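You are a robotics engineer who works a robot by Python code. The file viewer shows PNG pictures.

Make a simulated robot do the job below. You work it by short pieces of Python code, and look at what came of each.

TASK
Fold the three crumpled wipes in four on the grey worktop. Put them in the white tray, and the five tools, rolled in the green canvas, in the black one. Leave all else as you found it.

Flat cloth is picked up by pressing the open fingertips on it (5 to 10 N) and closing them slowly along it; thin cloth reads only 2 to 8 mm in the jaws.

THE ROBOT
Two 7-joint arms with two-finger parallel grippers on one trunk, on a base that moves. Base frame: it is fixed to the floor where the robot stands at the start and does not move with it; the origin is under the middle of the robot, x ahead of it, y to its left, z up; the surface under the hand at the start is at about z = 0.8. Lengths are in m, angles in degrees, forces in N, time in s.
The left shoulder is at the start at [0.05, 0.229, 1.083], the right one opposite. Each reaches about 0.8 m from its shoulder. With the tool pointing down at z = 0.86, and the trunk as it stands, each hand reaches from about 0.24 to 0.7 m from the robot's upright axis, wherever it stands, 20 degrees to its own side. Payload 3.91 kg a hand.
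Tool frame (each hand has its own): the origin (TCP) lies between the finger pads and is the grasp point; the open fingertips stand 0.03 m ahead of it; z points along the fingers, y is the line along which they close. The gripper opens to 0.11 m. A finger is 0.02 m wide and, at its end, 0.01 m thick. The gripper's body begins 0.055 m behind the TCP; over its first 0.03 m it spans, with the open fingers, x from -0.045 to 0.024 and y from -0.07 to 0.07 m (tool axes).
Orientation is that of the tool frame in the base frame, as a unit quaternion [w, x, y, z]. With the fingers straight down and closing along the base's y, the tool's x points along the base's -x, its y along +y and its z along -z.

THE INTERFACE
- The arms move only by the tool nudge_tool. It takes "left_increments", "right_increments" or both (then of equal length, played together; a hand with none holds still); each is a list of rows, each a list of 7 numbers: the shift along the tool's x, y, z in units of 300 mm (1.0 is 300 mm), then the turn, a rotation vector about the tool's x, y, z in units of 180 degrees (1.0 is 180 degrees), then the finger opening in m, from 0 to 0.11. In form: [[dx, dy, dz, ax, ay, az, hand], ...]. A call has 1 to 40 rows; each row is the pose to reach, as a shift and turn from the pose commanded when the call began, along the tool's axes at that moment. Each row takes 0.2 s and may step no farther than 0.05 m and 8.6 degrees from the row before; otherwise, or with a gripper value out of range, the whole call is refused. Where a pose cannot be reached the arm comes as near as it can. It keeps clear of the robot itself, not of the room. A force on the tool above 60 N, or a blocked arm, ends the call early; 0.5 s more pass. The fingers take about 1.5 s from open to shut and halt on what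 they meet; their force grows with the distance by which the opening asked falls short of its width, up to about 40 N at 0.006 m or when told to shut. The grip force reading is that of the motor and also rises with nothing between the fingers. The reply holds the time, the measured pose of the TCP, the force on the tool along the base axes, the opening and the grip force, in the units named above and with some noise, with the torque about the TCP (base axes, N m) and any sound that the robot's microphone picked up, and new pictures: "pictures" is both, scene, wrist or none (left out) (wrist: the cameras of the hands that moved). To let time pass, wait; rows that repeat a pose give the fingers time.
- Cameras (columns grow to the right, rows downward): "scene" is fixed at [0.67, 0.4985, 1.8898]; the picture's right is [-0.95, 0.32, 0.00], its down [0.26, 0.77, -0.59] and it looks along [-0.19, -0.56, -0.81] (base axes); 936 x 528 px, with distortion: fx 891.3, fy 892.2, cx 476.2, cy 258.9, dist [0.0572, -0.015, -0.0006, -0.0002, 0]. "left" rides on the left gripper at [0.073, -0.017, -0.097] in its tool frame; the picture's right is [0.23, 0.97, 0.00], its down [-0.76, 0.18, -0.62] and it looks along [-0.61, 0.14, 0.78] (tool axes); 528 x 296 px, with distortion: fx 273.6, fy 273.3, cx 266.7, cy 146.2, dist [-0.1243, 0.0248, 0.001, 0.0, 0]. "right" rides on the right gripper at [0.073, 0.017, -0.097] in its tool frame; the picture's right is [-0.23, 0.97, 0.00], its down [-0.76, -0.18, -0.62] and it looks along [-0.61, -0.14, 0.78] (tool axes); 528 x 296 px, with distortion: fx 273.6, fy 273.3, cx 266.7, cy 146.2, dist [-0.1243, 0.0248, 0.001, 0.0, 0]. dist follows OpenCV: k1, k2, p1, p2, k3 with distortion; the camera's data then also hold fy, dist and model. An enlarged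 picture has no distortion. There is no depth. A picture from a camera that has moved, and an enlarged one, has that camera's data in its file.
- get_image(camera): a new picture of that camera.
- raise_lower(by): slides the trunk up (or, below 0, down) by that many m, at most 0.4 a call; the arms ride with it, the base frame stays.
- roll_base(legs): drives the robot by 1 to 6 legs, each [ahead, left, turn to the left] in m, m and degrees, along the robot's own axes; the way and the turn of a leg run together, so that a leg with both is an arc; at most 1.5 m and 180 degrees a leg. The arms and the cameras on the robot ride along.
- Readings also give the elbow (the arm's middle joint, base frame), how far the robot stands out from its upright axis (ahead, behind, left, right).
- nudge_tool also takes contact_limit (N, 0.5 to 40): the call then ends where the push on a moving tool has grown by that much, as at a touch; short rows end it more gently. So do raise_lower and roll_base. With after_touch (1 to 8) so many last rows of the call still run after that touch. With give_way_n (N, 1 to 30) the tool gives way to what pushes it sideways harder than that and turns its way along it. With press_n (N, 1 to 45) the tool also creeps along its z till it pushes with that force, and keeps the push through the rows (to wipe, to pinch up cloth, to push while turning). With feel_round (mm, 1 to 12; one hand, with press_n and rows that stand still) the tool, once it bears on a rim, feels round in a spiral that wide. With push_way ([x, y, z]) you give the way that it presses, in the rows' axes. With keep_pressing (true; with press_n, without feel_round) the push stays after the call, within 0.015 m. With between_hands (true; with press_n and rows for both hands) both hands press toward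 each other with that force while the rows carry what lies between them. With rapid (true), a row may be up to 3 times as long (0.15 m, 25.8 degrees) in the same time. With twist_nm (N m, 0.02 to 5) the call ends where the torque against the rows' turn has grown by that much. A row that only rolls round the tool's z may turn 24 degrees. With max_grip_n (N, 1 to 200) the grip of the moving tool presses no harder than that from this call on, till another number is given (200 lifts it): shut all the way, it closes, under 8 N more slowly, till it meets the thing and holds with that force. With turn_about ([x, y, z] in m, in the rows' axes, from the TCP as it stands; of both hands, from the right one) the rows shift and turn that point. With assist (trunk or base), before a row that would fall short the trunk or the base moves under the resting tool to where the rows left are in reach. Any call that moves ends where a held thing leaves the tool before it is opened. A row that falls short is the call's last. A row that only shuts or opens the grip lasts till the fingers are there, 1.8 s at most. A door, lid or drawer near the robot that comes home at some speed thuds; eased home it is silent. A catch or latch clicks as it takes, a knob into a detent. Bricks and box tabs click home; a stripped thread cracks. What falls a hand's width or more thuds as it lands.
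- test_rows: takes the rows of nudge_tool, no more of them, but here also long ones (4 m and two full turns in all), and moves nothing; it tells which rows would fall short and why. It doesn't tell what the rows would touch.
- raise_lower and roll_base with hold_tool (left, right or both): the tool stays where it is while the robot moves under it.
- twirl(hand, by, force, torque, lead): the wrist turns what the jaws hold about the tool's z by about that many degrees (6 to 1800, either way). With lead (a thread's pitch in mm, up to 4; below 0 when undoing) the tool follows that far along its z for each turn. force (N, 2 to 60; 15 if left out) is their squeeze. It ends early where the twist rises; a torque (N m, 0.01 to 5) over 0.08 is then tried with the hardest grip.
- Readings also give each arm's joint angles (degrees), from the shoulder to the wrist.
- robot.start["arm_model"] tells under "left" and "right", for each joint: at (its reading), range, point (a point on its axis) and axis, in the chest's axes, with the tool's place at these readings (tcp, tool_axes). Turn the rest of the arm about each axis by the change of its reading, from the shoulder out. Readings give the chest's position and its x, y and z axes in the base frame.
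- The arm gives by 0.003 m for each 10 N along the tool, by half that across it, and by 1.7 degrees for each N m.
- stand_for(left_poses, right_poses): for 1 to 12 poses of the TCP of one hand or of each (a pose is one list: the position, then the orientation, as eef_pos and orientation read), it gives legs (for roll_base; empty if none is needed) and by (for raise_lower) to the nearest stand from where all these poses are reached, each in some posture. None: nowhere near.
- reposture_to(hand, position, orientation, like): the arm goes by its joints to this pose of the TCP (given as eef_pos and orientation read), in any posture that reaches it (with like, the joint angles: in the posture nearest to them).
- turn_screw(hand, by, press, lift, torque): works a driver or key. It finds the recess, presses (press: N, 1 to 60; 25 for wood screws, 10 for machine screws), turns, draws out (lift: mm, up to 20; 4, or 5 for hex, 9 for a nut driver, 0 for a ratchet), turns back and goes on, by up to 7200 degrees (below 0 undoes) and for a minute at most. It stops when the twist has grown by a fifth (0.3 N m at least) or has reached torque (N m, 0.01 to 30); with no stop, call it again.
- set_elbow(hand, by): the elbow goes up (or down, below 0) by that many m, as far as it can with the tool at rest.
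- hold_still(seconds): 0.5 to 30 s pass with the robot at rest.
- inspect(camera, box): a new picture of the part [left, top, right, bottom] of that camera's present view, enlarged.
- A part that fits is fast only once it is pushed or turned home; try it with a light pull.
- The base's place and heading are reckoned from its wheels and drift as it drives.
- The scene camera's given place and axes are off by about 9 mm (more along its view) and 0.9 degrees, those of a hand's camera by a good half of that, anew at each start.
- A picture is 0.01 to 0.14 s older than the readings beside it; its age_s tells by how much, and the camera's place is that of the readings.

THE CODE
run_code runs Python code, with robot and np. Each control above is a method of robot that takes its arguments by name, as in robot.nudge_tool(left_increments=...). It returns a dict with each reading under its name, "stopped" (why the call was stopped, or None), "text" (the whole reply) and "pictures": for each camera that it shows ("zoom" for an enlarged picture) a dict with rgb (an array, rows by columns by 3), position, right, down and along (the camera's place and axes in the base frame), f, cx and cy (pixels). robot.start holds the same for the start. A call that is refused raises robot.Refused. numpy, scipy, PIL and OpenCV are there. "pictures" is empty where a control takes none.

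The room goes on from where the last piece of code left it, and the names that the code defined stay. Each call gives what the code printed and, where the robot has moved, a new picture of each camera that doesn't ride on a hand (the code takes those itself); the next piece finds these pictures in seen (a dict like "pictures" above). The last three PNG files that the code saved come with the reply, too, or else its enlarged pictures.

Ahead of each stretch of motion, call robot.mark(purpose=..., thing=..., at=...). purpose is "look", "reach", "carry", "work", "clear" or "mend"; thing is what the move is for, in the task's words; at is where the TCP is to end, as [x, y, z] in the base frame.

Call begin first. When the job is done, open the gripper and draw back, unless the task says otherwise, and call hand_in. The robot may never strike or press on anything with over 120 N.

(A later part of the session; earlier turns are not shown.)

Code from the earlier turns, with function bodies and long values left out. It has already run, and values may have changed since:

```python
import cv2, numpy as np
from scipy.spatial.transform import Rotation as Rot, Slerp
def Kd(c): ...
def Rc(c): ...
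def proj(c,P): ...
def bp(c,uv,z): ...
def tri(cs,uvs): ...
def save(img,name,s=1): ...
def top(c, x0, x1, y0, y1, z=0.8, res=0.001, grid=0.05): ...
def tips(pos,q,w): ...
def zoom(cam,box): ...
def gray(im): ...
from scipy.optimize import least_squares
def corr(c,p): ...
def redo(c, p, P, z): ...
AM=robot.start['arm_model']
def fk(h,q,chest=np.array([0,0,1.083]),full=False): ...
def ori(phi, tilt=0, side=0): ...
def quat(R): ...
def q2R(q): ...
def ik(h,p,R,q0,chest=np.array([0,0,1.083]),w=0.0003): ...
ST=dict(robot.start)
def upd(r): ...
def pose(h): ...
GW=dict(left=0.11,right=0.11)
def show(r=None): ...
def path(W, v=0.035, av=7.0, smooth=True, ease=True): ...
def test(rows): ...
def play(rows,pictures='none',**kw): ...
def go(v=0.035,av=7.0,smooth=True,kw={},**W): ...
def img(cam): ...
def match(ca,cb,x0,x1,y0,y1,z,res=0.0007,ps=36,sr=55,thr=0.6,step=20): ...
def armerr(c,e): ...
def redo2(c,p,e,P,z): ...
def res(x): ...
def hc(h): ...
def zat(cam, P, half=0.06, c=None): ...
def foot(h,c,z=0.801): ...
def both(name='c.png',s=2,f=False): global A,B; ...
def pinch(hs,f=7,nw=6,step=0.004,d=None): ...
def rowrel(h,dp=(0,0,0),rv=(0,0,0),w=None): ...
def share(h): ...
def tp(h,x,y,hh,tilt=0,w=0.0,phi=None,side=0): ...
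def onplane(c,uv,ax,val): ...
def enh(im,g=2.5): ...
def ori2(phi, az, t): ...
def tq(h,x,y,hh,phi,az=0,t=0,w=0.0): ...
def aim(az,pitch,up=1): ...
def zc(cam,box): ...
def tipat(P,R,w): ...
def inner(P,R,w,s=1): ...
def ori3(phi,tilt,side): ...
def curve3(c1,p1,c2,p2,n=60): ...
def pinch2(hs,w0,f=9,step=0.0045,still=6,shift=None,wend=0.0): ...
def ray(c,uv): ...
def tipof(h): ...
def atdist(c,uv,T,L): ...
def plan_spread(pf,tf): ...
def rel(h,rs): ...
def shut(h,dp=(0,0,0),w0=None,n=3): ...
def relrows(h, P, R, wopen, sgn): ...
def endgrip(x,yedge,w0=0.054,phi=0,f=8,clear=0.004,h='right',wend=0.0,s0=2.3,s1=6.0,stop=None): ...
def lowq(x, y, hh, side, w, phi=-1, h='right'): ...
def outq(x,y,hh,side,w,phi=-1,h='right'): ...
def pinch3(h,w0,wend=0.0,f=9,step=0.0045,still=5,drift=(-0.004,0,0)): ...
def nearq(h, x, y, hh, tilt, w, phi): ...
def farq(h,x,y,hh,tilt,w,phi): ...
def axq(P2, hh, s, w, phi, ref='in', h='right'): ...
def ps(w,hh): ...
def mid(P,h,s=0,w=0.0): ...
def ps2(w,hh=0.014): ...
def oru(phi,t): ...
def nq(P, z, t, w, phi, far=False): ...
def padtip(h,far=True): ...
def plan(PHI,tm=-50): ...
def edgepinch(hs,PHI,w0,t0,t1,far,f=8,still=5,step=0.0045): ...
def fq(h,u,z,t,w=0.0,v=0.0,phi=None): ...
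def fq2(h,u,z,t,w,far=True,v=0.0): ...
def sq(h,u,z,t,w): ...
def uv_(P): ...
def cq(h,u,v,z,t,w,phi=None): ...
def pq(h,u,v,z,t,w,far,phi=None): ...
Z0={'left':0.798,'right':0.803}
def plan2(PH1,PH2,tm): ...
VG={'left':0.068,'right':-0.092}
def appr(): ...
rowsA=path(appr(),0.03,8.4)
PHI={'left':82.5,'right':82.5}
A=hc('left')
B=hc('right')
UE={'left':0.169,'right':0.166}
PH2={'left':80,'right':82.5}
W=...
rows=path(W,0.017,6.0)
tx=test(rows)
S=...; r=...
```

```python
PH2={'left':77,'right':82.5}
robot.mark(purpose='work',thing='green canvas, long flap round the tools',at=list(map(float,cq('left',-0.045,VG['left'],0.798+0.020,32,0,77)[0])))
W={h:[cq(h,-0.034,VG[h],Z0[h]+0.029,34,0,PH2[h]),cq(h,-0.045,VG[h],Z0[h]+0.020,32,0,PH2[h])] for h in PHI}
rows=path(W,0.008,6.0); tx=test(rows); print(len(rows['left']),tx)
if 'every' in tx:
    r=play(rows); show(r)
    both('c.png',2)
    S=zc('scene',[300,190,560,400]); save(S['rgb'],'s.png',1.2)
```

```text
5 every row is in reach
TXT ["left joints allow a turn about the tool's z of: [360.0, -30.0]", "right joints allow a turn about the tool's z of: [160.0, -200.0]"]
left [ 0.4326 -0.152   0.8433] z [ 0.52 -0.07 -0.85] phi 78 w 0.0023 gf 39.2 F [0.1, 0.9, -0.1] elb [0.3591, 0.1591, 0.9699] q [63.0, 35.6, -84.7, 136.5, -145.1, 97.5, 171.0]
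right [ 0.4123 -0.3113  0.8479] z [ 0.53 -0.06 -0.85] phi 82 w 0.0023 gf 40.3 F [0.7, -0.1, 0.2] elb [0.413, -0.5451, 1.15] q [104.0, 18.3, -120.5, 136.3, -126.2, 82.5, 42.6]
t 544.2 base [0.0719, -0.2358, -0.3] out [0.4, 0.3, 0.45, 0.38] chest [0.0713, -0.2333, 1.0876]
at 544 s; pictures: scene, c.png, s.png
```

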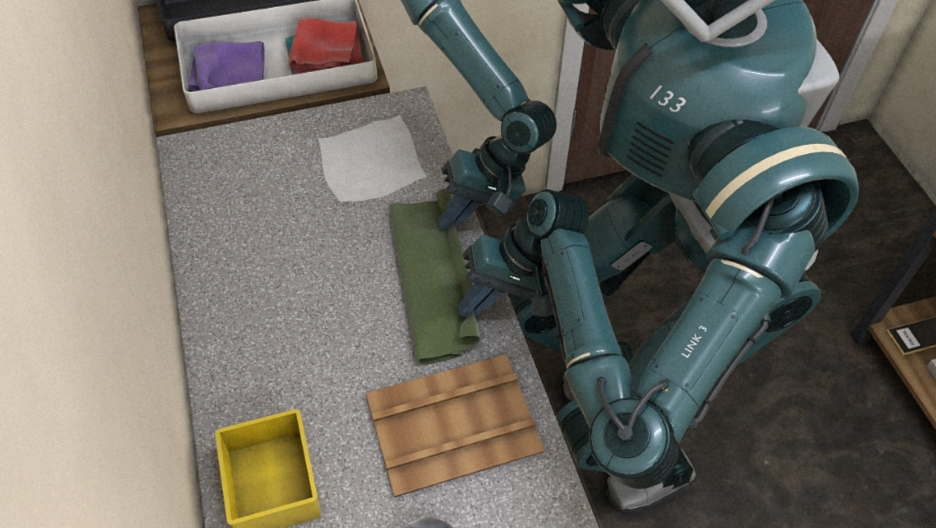

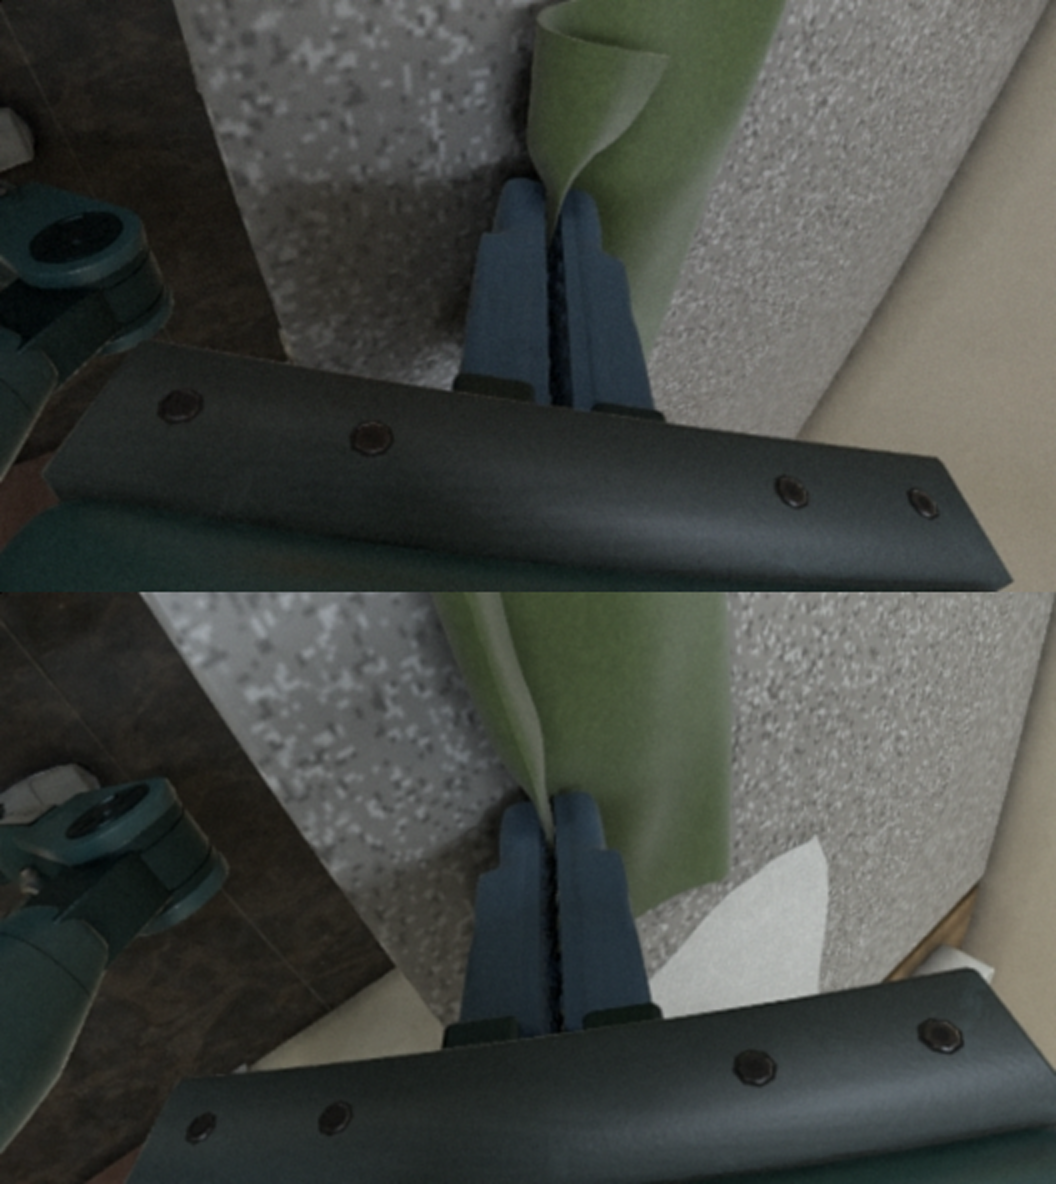

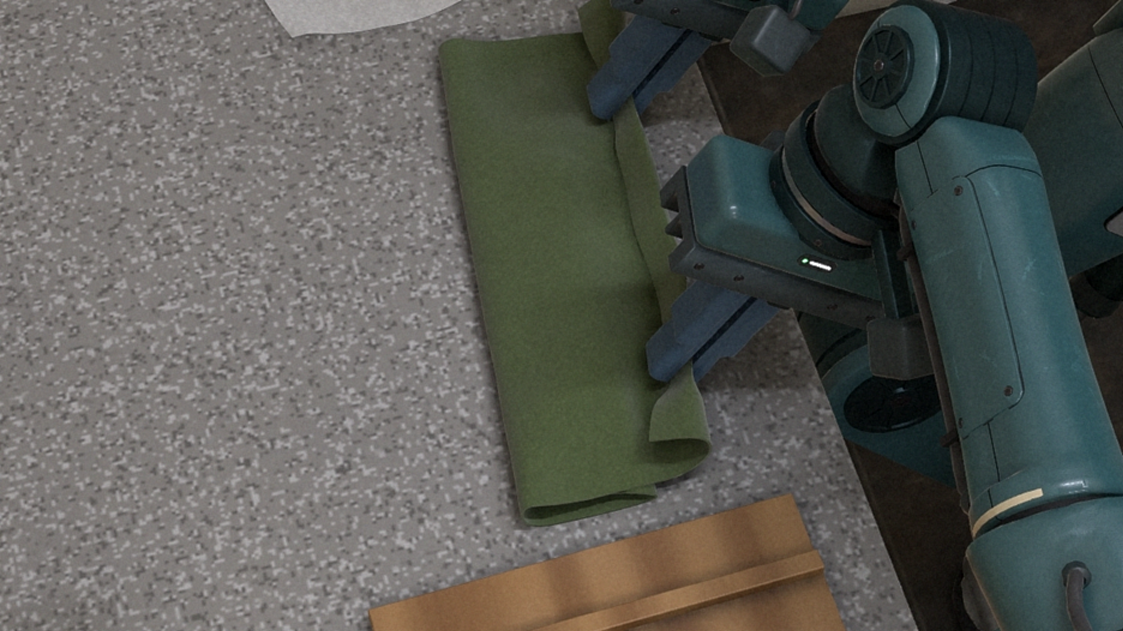

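```python
for h in PHI: print(h,uv_(padtip(h,True)),padtip(h,True)[2]-Z0[h])
PH2={'left':75,'right':82.5}
robot.mark(purpose='work',thing='green canvas, end of the long flap',at=list(map(float,pq('left',-0.06,VG['left'],0.798+0.009,6,0.03,True,75)[0])))
W={h:[pq(h,-0.0445,VG[h],Z0[h]+0.020,20,0.026,True,PH2[h]),pq(h,-0.049,VG[h],Z0[h]+0.014,10,0.030,True,PH2[h]),pq(h,-0.058,VG[h],Z0[h]+0.009,3,0.030,True,PH2[h])] for h in PHI}
rows=path(W,0.006,5.0); tx=test(rows); print(len(rows['left']),tx)
if 'every' in tx:
    r=play(rows); show(r)
    both('c.png',2)
    S=zc('scene',[300,190,560,400]); save(S['rgb'],'s.png',1.2)
```

```text
left (-0.0439, 0.0678) 0.020399487855194853
right (-0.0432, -0.0925) 0.02006436870735906
8 every row is in reach
TXT ["left joints allow a turn about the tool's z of: [340.0, -20.0]", "right joints allow a turn about the tool's z of: [160.0, -180.0]"]
left [ 0.4196 -0.1478  0.8364] z [ 0.06 -0.   -1.  ] phi 75 w 0.0302 gf 0.1 F [0.3, 1.0, 0.1] elb [0.3698, 0.1472, 0.978] q [65.2, 33.0, -76.6, 123.0, -111.1, 100.0, 160.6]
right [ 0.3976 -0.308   0.8412] z [ 0.05 -0.01 -1.  ] phi 83 w 0.0302 gf 0.1 F [0.3, 0.0, 0.1] elb [0.4002, -0.587, 1.1391] q [102.0, 26.8, -113.7, 125.6, -94.8, 69.9, 15.0]
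t 546.4 base [0.0719, -0.2358, -0.3] out [0.41, 0.3, 0.44, 0.42] chest [0.0713, -0.2331, 1.0873]
at 547 s; pictures: scene, c.png, s.png
```

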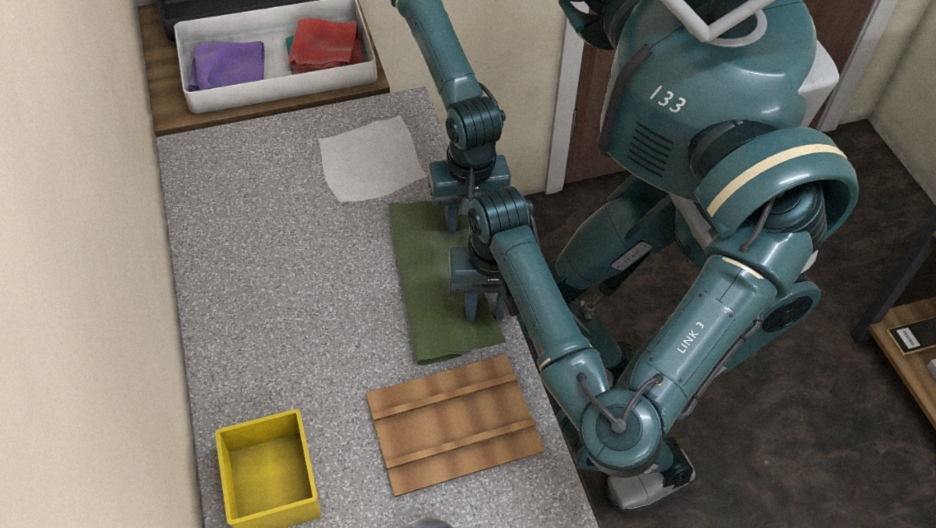

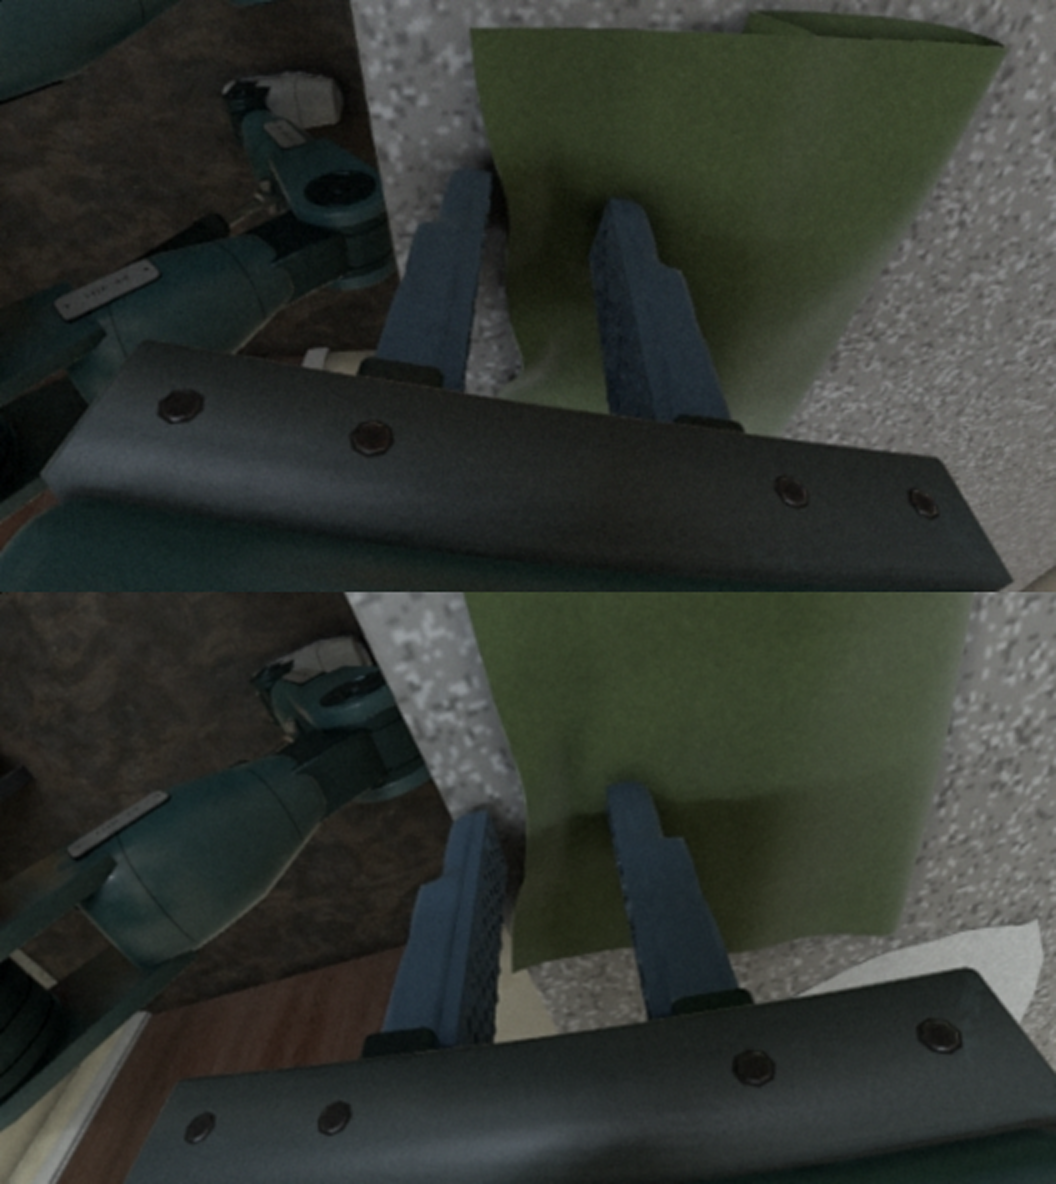

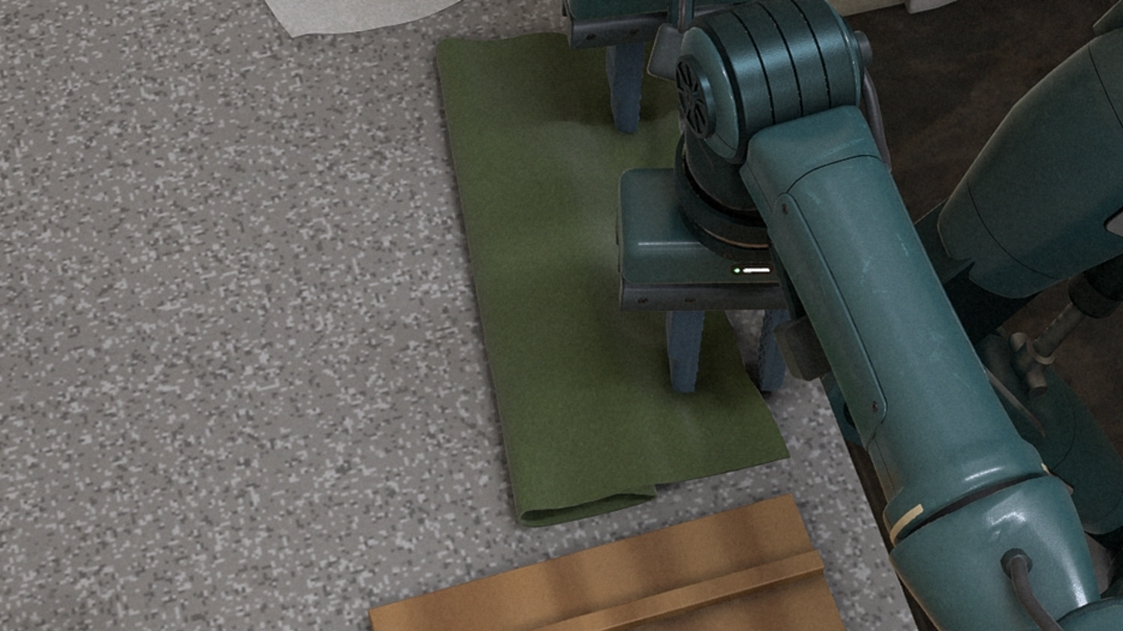

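```python
robot.mark(purpose='reach',thing='tool roll',at=list(map(float,cq('right',0.003,-0.008,0.842,0,0.088)[0])))
tl=tipof('left'); tr=tipof('right')
W={'left':[tipat(tl+[0,0.003,0.035],ori(72),0.03),tipat([0.425,-0.07,0.895],ori(50),0.035),tipat([0.43,0.02,0.92],ori(25),0.04)],
   'right':[tipat(tr+[0.001,0,0.035],oru(82.5,1),0.04),cq('right',-0.03,-0.05,0.856,0,0.075),cq('right',0.003,-0.008,0.842,0,0.088)]}
rows=path(W,0.03,7.0); tx=test(rows); print(len(rows['left']),tx)
if 'every' in tx:
    r=play(rows); show(r)
    B=hc('right'); A=hc('left'); save(np.vstack([A['rgb'],foot('right',B,0.804)]),'c.png',2)
    S=zc('scene',[330,190,560,400]); save(S['rgb'],'s.png',1.2)
```

```text
10 every row is in reach
TXT ["left joints allow a turn about the tool's z of: [250.0, -80.0]", "right joints allow a turn about the tool's z of: [200.0, -170.0]"]
left [0.4296 0.0196 0.9492] z [ 0. -0. -1.] phi 25 w 0.0403 gf 0.1 F [-0.2, 0.1, 0.4] elb [0.272, 0.2669, 1.0699] q [80.4, 64.6, -68.2, 126.0, -85.5, 102.9, 86.4]
right [ 0.4861 -0.2366  0.8714] z [ 0. -0. -1.] phi 82 w 0.0879 gf 0.1 F [0.2, 0.0, 0.4] elb [0.421, -0.5191, 1.1401] q [101.1, 13.7, -107.4, 97.9, -81.2, 74.3, -1.2]
t 549.1 base [0.0719, -0.2359, -0.3] out [0.48, 0.3, 0.57, 0.34] chest [0.0713, -0.2334, 1.0877]
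at 549 s; pictures: scene, c.png, s.png
```

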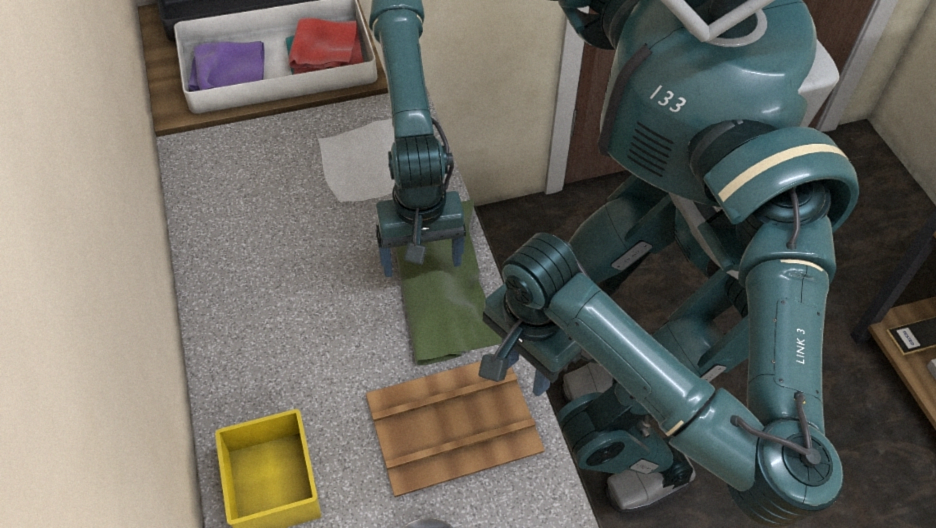

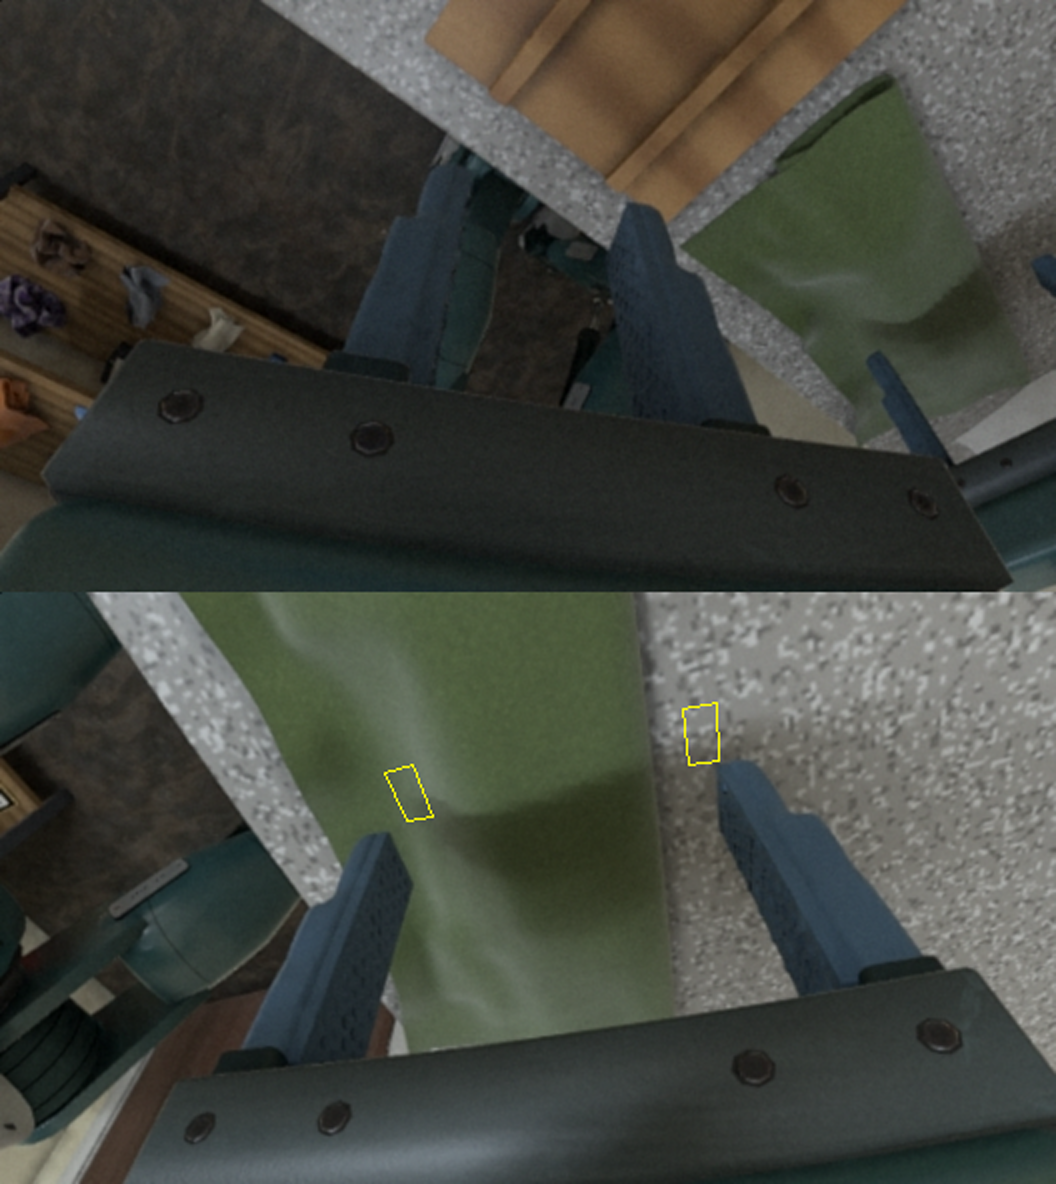

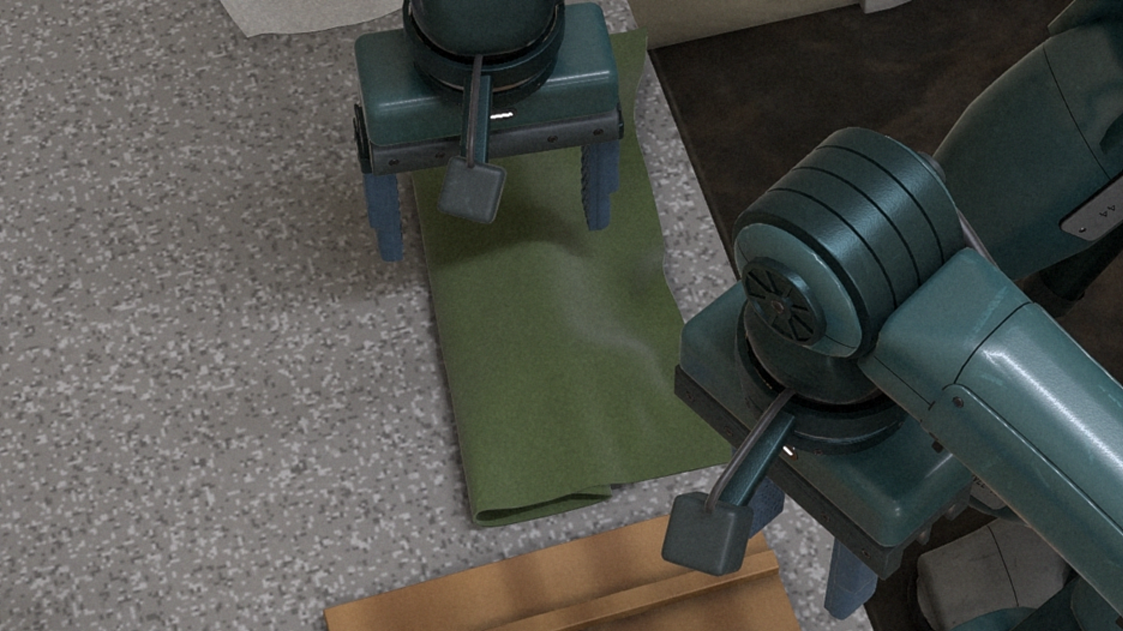

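```python
for k,u,z in [('far fold',(636,600),0.808),('far fold',(657,790),0.808),('far fold',(672,1000),0.808),('tail',(183,595),0.804),('tail',(290,775),0.804),('tail',(335,850),0.804),('tail',(400,1010),0.804)]:
    print(k,uv_(bp(B,(np.array([u])-[0,592])/2,z)[0]))
q0=np.array(ST['right_joint angles'])
def ikel(p,R,q0,chest,ey=None,w=0.0003):
    rg=np.array(AM['right']['range'],float)
    def f(q):
        a,T,pts=fk('right',q,chest,True)
        return np.r_[(a-p)*10,Rot.from_matrix(T@R.T).as_rotvec()*2,w*(q-q0),0 if ey is None else 3*min(0,pts[3][1]-ey)]
    s=least_squares(f,np.clip(q0,rg[:,0]+1.1,rg[:,1]-1.1),bounds=(rg[:,0]+1,rg[:,1]-1)); r=f(s.x)
    return s.x.round(0),round(np.linalg.norm(r[:3])/10,4),round(np.degrees(np.linalg.norm(r[3:6])/2),1),fk('right',s.x,chest,True)[2][3].round(3)
print(fk('right',q0,np.array(ST['chest position']),True)[2][3],ST['right_elbow'])
for by in (-0.236,-0.30,-0.36,-0.42):
    for ph in (-2,178):
        p,R,_=tipat([0.595,-0.925,0.812],ori(ph,0,-15),0)
        print(by,ph,ikel(p,R,np.array([90,50,-95,70,-85,85,0 if ph<0 else -160.]),np.array([0.0713,by,1.088]),-0.88))
```

```text
far fold (0.0366, 0.0361)
far fold (0.0358, -0.0236)
far fold (0.0329, -0.1319)
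tail (-0.0871, 0.0694)
tail (-0.0829, 0.0083)
tail (-0.0812, -0.0239)
tail (-0.0924, -0.1158)
[ 0.4224 -0.5173  1.1407] [0.421, -0.5191, 1.1401]
-0.236 -2 (array([ 83.,  44., -99.,   8., -90.,  72., -32.]), np.float64(0.0076), np.float64(2.0), array([ 0.356, -0.666,  1.056]))
-0.236 178 (array([ 104.,   59., -137.,   54.,  -90.,   58., -171.]), np.float64(0.0312), np.float64(15.0), array([ 0.293, -0.723,  1.115]))
-0.3 -2 (array([  87.,   55., -101.,   41.,  -95.,   76.,  -10.]), np.float64(0.0), np.float64(0.0), array([ 0.314, -0.772,  1.074]))
-0.3 178 (array([ 103.,   58., -130.,   58.,  -90.,   66., -171.]), np.float64(0.0172), np.float64(8.4), array([ 0.296, -0.784,  1.115]))
-0.36 -2 (array([  89.,   58., -102.,   58.,  -99.,   79.,    4.]), np.float64(0.0), np.float64(0.0), array([ 0.3  , -0.843,  1.08 ]))
-0.36 178 (array([ 101.,   57., -123.,   62.,  -90.,   72., -171.]), np.float64(0.0048), np.float64(2.4), array([ 0.302, -0.84 ,  1.111]))
-0.42 -2 (array([ 110.,   51., -140.,   69.,  -80.,   67.,   15.]), np.float64(0.0), np.float64(0.0), array([ 0.32 , -0.881,  1.146]))
-0.42 178 (array([ 110.,   51., -140.,   69.,  -80.,   67., -165.]), np.float64(0.0), np.float64(0.0), array([ 0.32 , -0.881,  1.146]))
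at 549 s; pictures: none, as the robot has not moved
```

```python
robot.mark(purpose='reach',thing='tool roll',at=list(map(float,cq('right',0.008,-0.008,0.8065,0,0.05)[0])))
rows=path({'right':[cq('right',0.004,-0.008,0.820,0,0.086),cq('right',0.005,-0.008,0.8065,0,0.080)]},0.011,7.0)
r=play(rows); show(r)
if abs(ST['right_wrist_force'][2])<4:
    rows=path({'right':[cq('right',0.008,-0.008,0.8065,0,0.056)]},0.0012,7.0,ease=False)
    r=play(rows)
    r=upd(robot.nudge_tool(right_increments=[rowrel('right',w=0.0)],max_grip_n=22,pictures='none')); GW['right']=0.0; show(r)
B=hc('right'); A=hc('left'); save(np.vstack([zc('left',[330,20,528,230])['rgb'],B['rgb']]) if False else B['rgb'],'c.png',2)
save(zc('left',[320,20,528,230])['rgb'],'l.png',2.5)
S=zc('scene',[330,190,560,400]); save(S['rgb'],'s.png',1.2)
```

```text
TXT ["right joints allow a turn about the tool's z of: [190.0, -170.0]"]
left [0.4295 0.0199 0.9491] z [ 0.   -0.01 -1.  ] phi 25 w 0.0403 gf 0.1 F [-0.2, 0.9, 0.6] elb [0.272, 0.2669, 1.0699] q [80.4, 64.7, -68.1, 126.0, -85.4, 102.8, 86.4]
right [ 0.4874 -0.2357  0.8368] z [ 0. -0. -1.] phi 83 w 0.08 gf 0.0 F [0.0, 0.3, 0.6] elb [0.4251, -0.5141, 1.1209] q [97.5, 12.8, -109.8, 96.6, -84.6, 71.4, -1.3]
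t 550.5 base [0.0719, -0.2358, -0.3] out [0.48, 0.3, 0.57, 0.34] chest [0.0712, -0.2332, 1.0877]
TXT ["right joints allow a turn about the tool's z of: [190.0, -170.0]"]
left [0.429  0.0196 0.9495] z [ 0.   -0.01 -1.  ] phi 25 w 0.0403 gf 0.0 F [0.0, 0.5, 0.1] elb [0.272, 0.2669, 1.0699] q [80.4, 64.7, -68.1, 126.0, -85.4, 102.8, 86.4]
right [ 0.4854 -0.2352  0.8362] z [-0.02  0.   -1.  ] phi 82 w 0.0249 gf 21.2 F [-11.2, 0.6, 2.1] elb [0.4248, -0.514, 1.119] q [97.1, 12.8, -109.5, 96.0, -83.6, 71.6, -1.7]
t 553.8 base [0.0718, -0.2358, -0.3] out [0.48, 0.3, 0.57, 0.34] chest [0.0703, -0.2331, 1.0877]
at 555 s; pictures: scene, c.png, l.png, s.png
```

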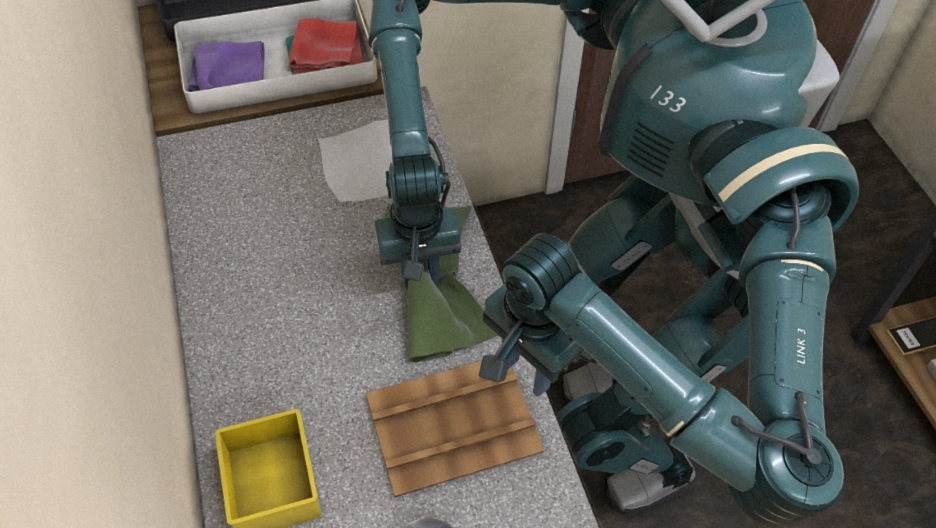

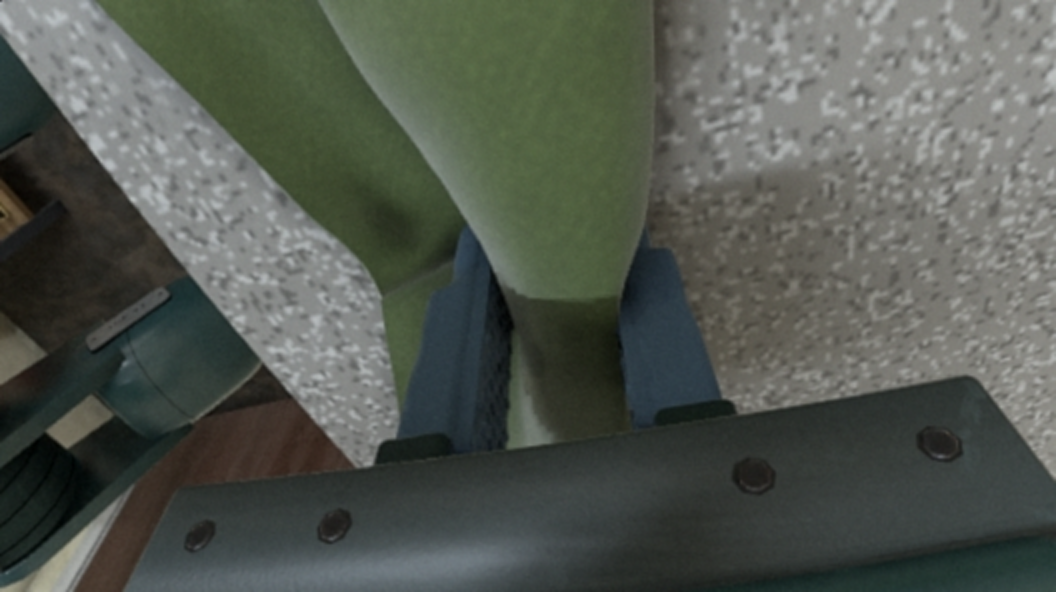

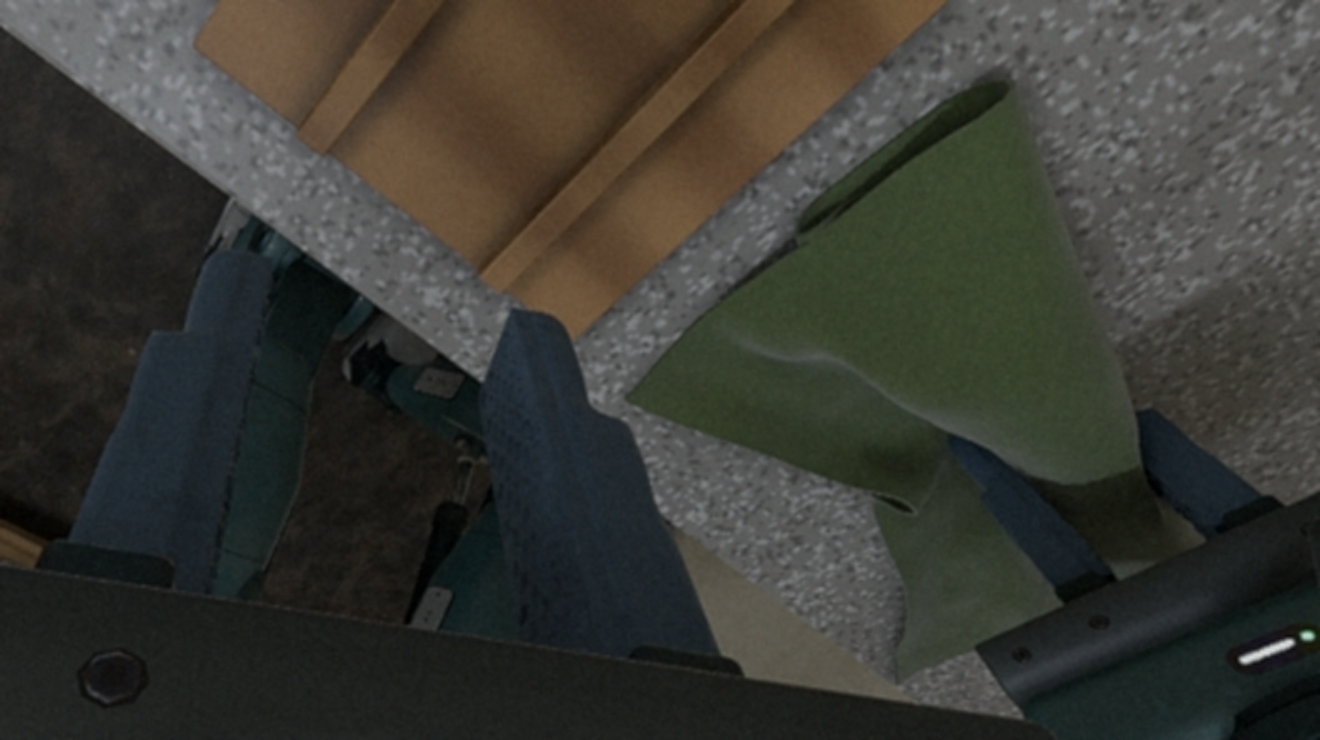

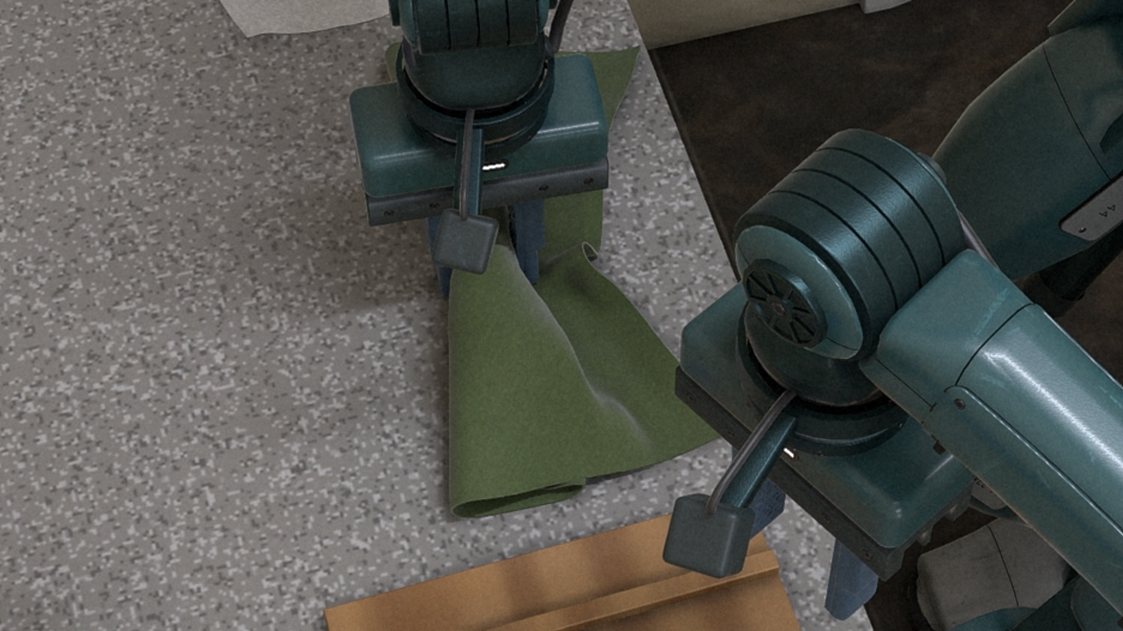

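```python
robot.mark(purpose='work',thing='tool roll, tail tucked under',at=list(map(float,cq('right',0.022,-0.008,0.868,0,0)[0])))
rows=path({'right':[cq('right',0.004,-0.008,0.818,0,0),cq('right',0.010,-0.008,0.845,0,0),cq('right',0.022,-0.008,0.868,0,0)]},0.011,7.0)
r=play(rows); show(r)
B=hc('right'); save(B['rgb'],'c.png',2)
save(zc('left',[320,20,528,230])['rgb'],'l.png',2.5)
S=zc('scene',[330,170,560,380]); save(S['rgb'],'s.png',1.2)
```

```text
TXT ["right joints allow a turn about the tool's z of: [200.0, -160.0]"]
left [0.4296 0.02   0.949 ] z [ 0. -0. -1.] phi 25 w 0.0403 gf 0.2 F [-0.2, 0.8, 0.8] elb [0.272, 0.2669, 1.0699] q [80.4, 64.7, -68.1, 126.0, -85.4, 102.8, 86.4]
right [ 0.5093 -0.2386  0.898 ] z [ 0.02  0.   -1.  ] phi 83 w 0.0246 gf 19.7 F [0.1, 0.2, -0.9] elb [0.419, -0.5201, 1.1489] q [102.6, 14.1, -105.0, 94.1, -79.6, 77.1, -5.6]
t 557.5 base [0.0719, -0.2358, -0.3] out [0.5, 0.3, 0.57, 0.34] chest [0.0714, -0.2331, 1.0878]
at 560 s; pictures: scene, c.png, l.png, s.png
```

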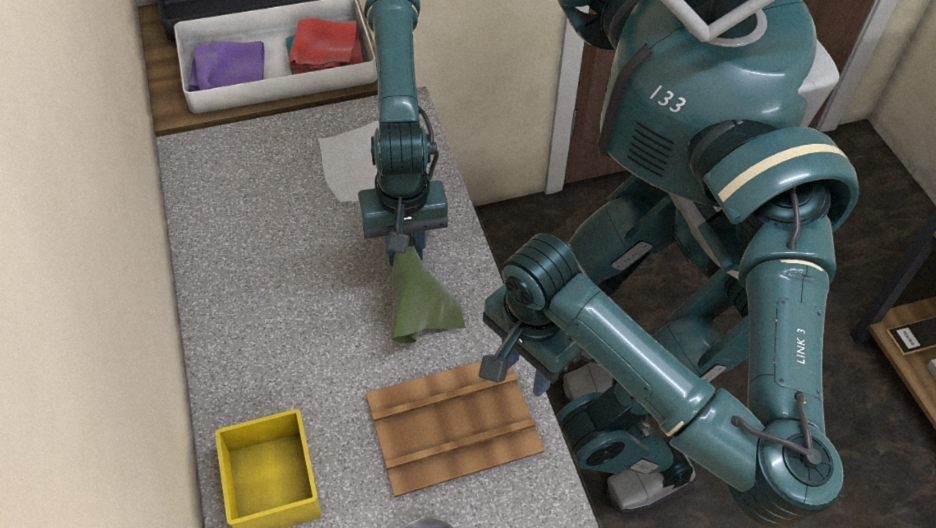

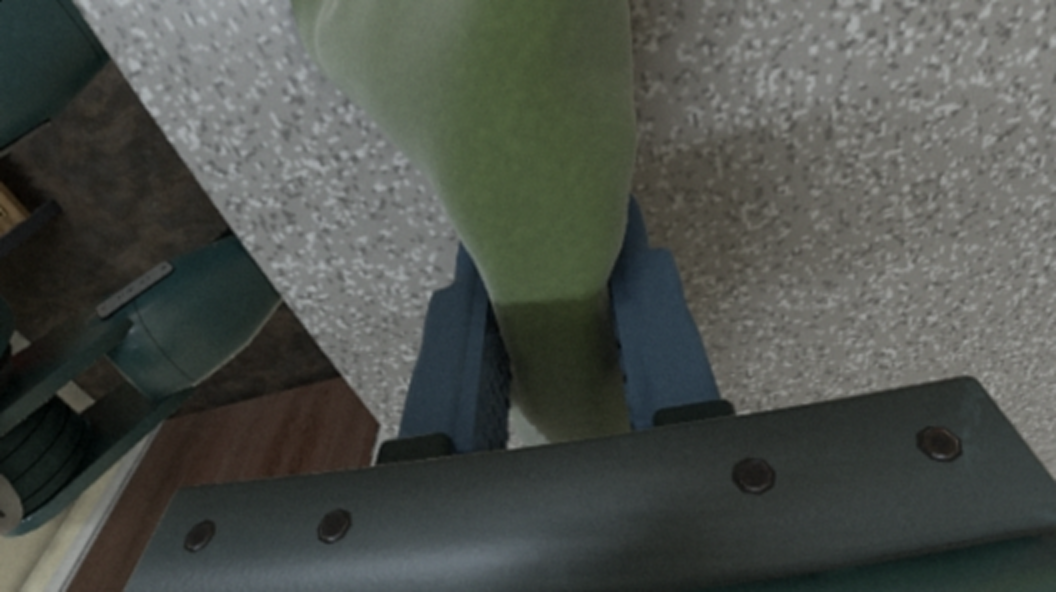

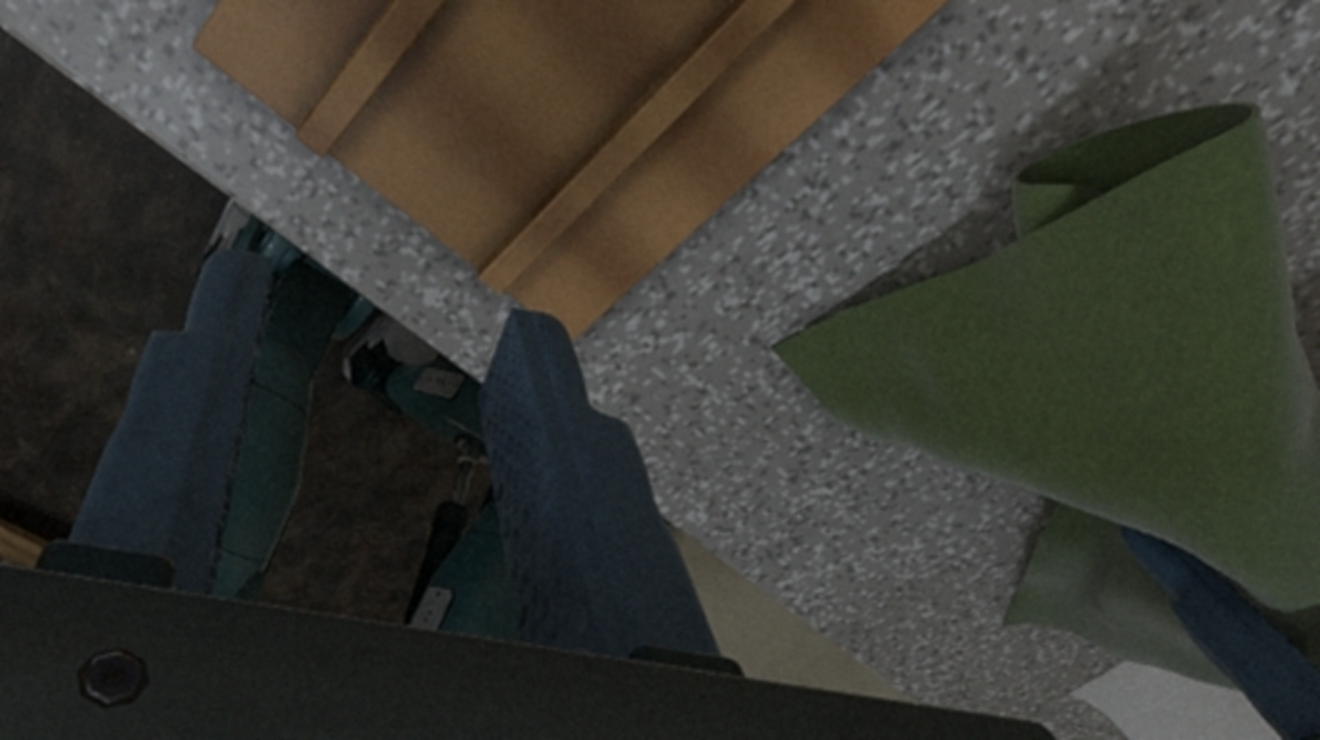

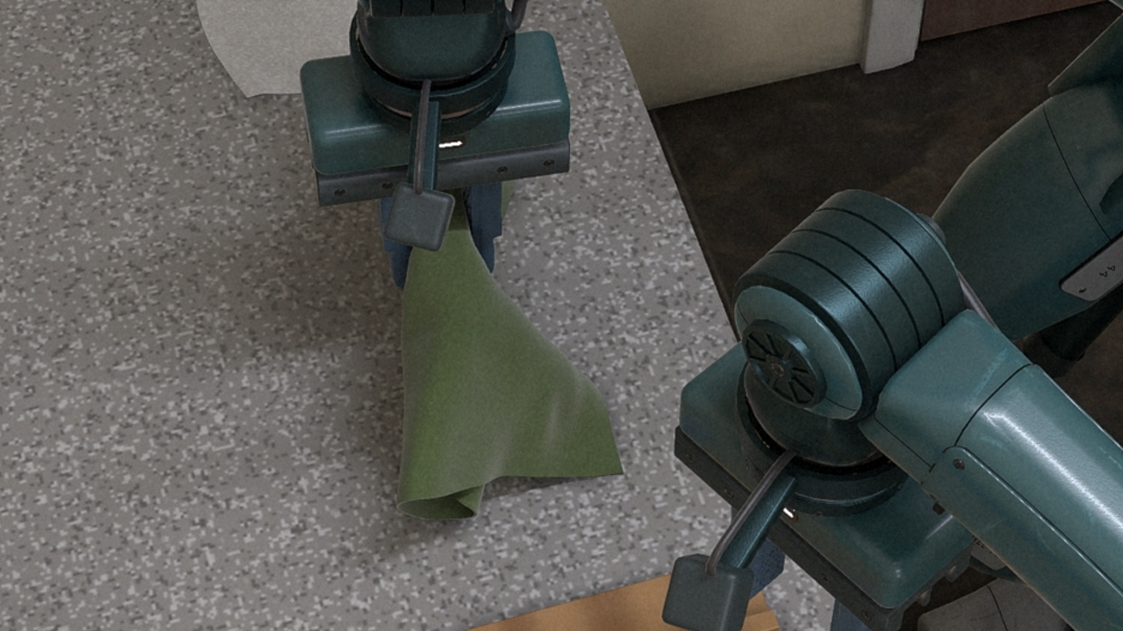

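```python
robot.mark(purpose='work',thing='tool roll, last quarter turn',at=list(map(float,cq('right',-0.005,-0.008,0.826,-50,0)[0])))
W={'right':[cq('right',0.055,-0.008,0.897,-8,0),cq('right',0.048,-0.008,0.888,-28,0),cq('right',0.014,-0.008,0.848,-45,0),cq('right',-0.005,-0.008,0.826,-50,0)]}
rows=path(W,0.014,5.0); tx=test(rows); print(len(rows['right']),tx)
if 'every' in tx:
    r=play(rows); show(r)
    B=hc('right'); save(B['rgb'],'c.png',2)
    save(zc('left',[320,20,528,230])['rgb'],'l.png',2.5)
    S=zc('scene',[330,170,560,380]); save(S['rgb'],'s.png',1.2)
```

```text
15 every row is in reach
TXT ["right joints allow a turn about the tool's z of: [220.0, -140.0]"]
left [0.4296 0.02   0.949 ] z [ 0. -0. -1.] phi 25 w 0.0403 gf 0.0 F [-0.1, 0.4, 0.9] elb [0.272, 0.2669, 1.0699] q [80.4, 64.7, -68.1, 126.0, -85.4, 102.8, 86.4]
right [ 0.5003 -0.2382  0.8461] z [-0.76  0.1  -0.64] phi 82 w 0.0241 gf 19.6 F [-0.2, 0.5, -0.2] elb [0.426, -0.452, 1.034] q [80.6, 1.5, -98.4, 46.6, -50.8, 107.9, -34.6]
t 564.4 base [0.0719, -0.2358, -0.3] out [0.63, 0.3, 0.57, 0.3] chest [0.0714, -0.2332, 1.0878]
at 567 s; pictures: scene, c.png, l.png, s.png
```

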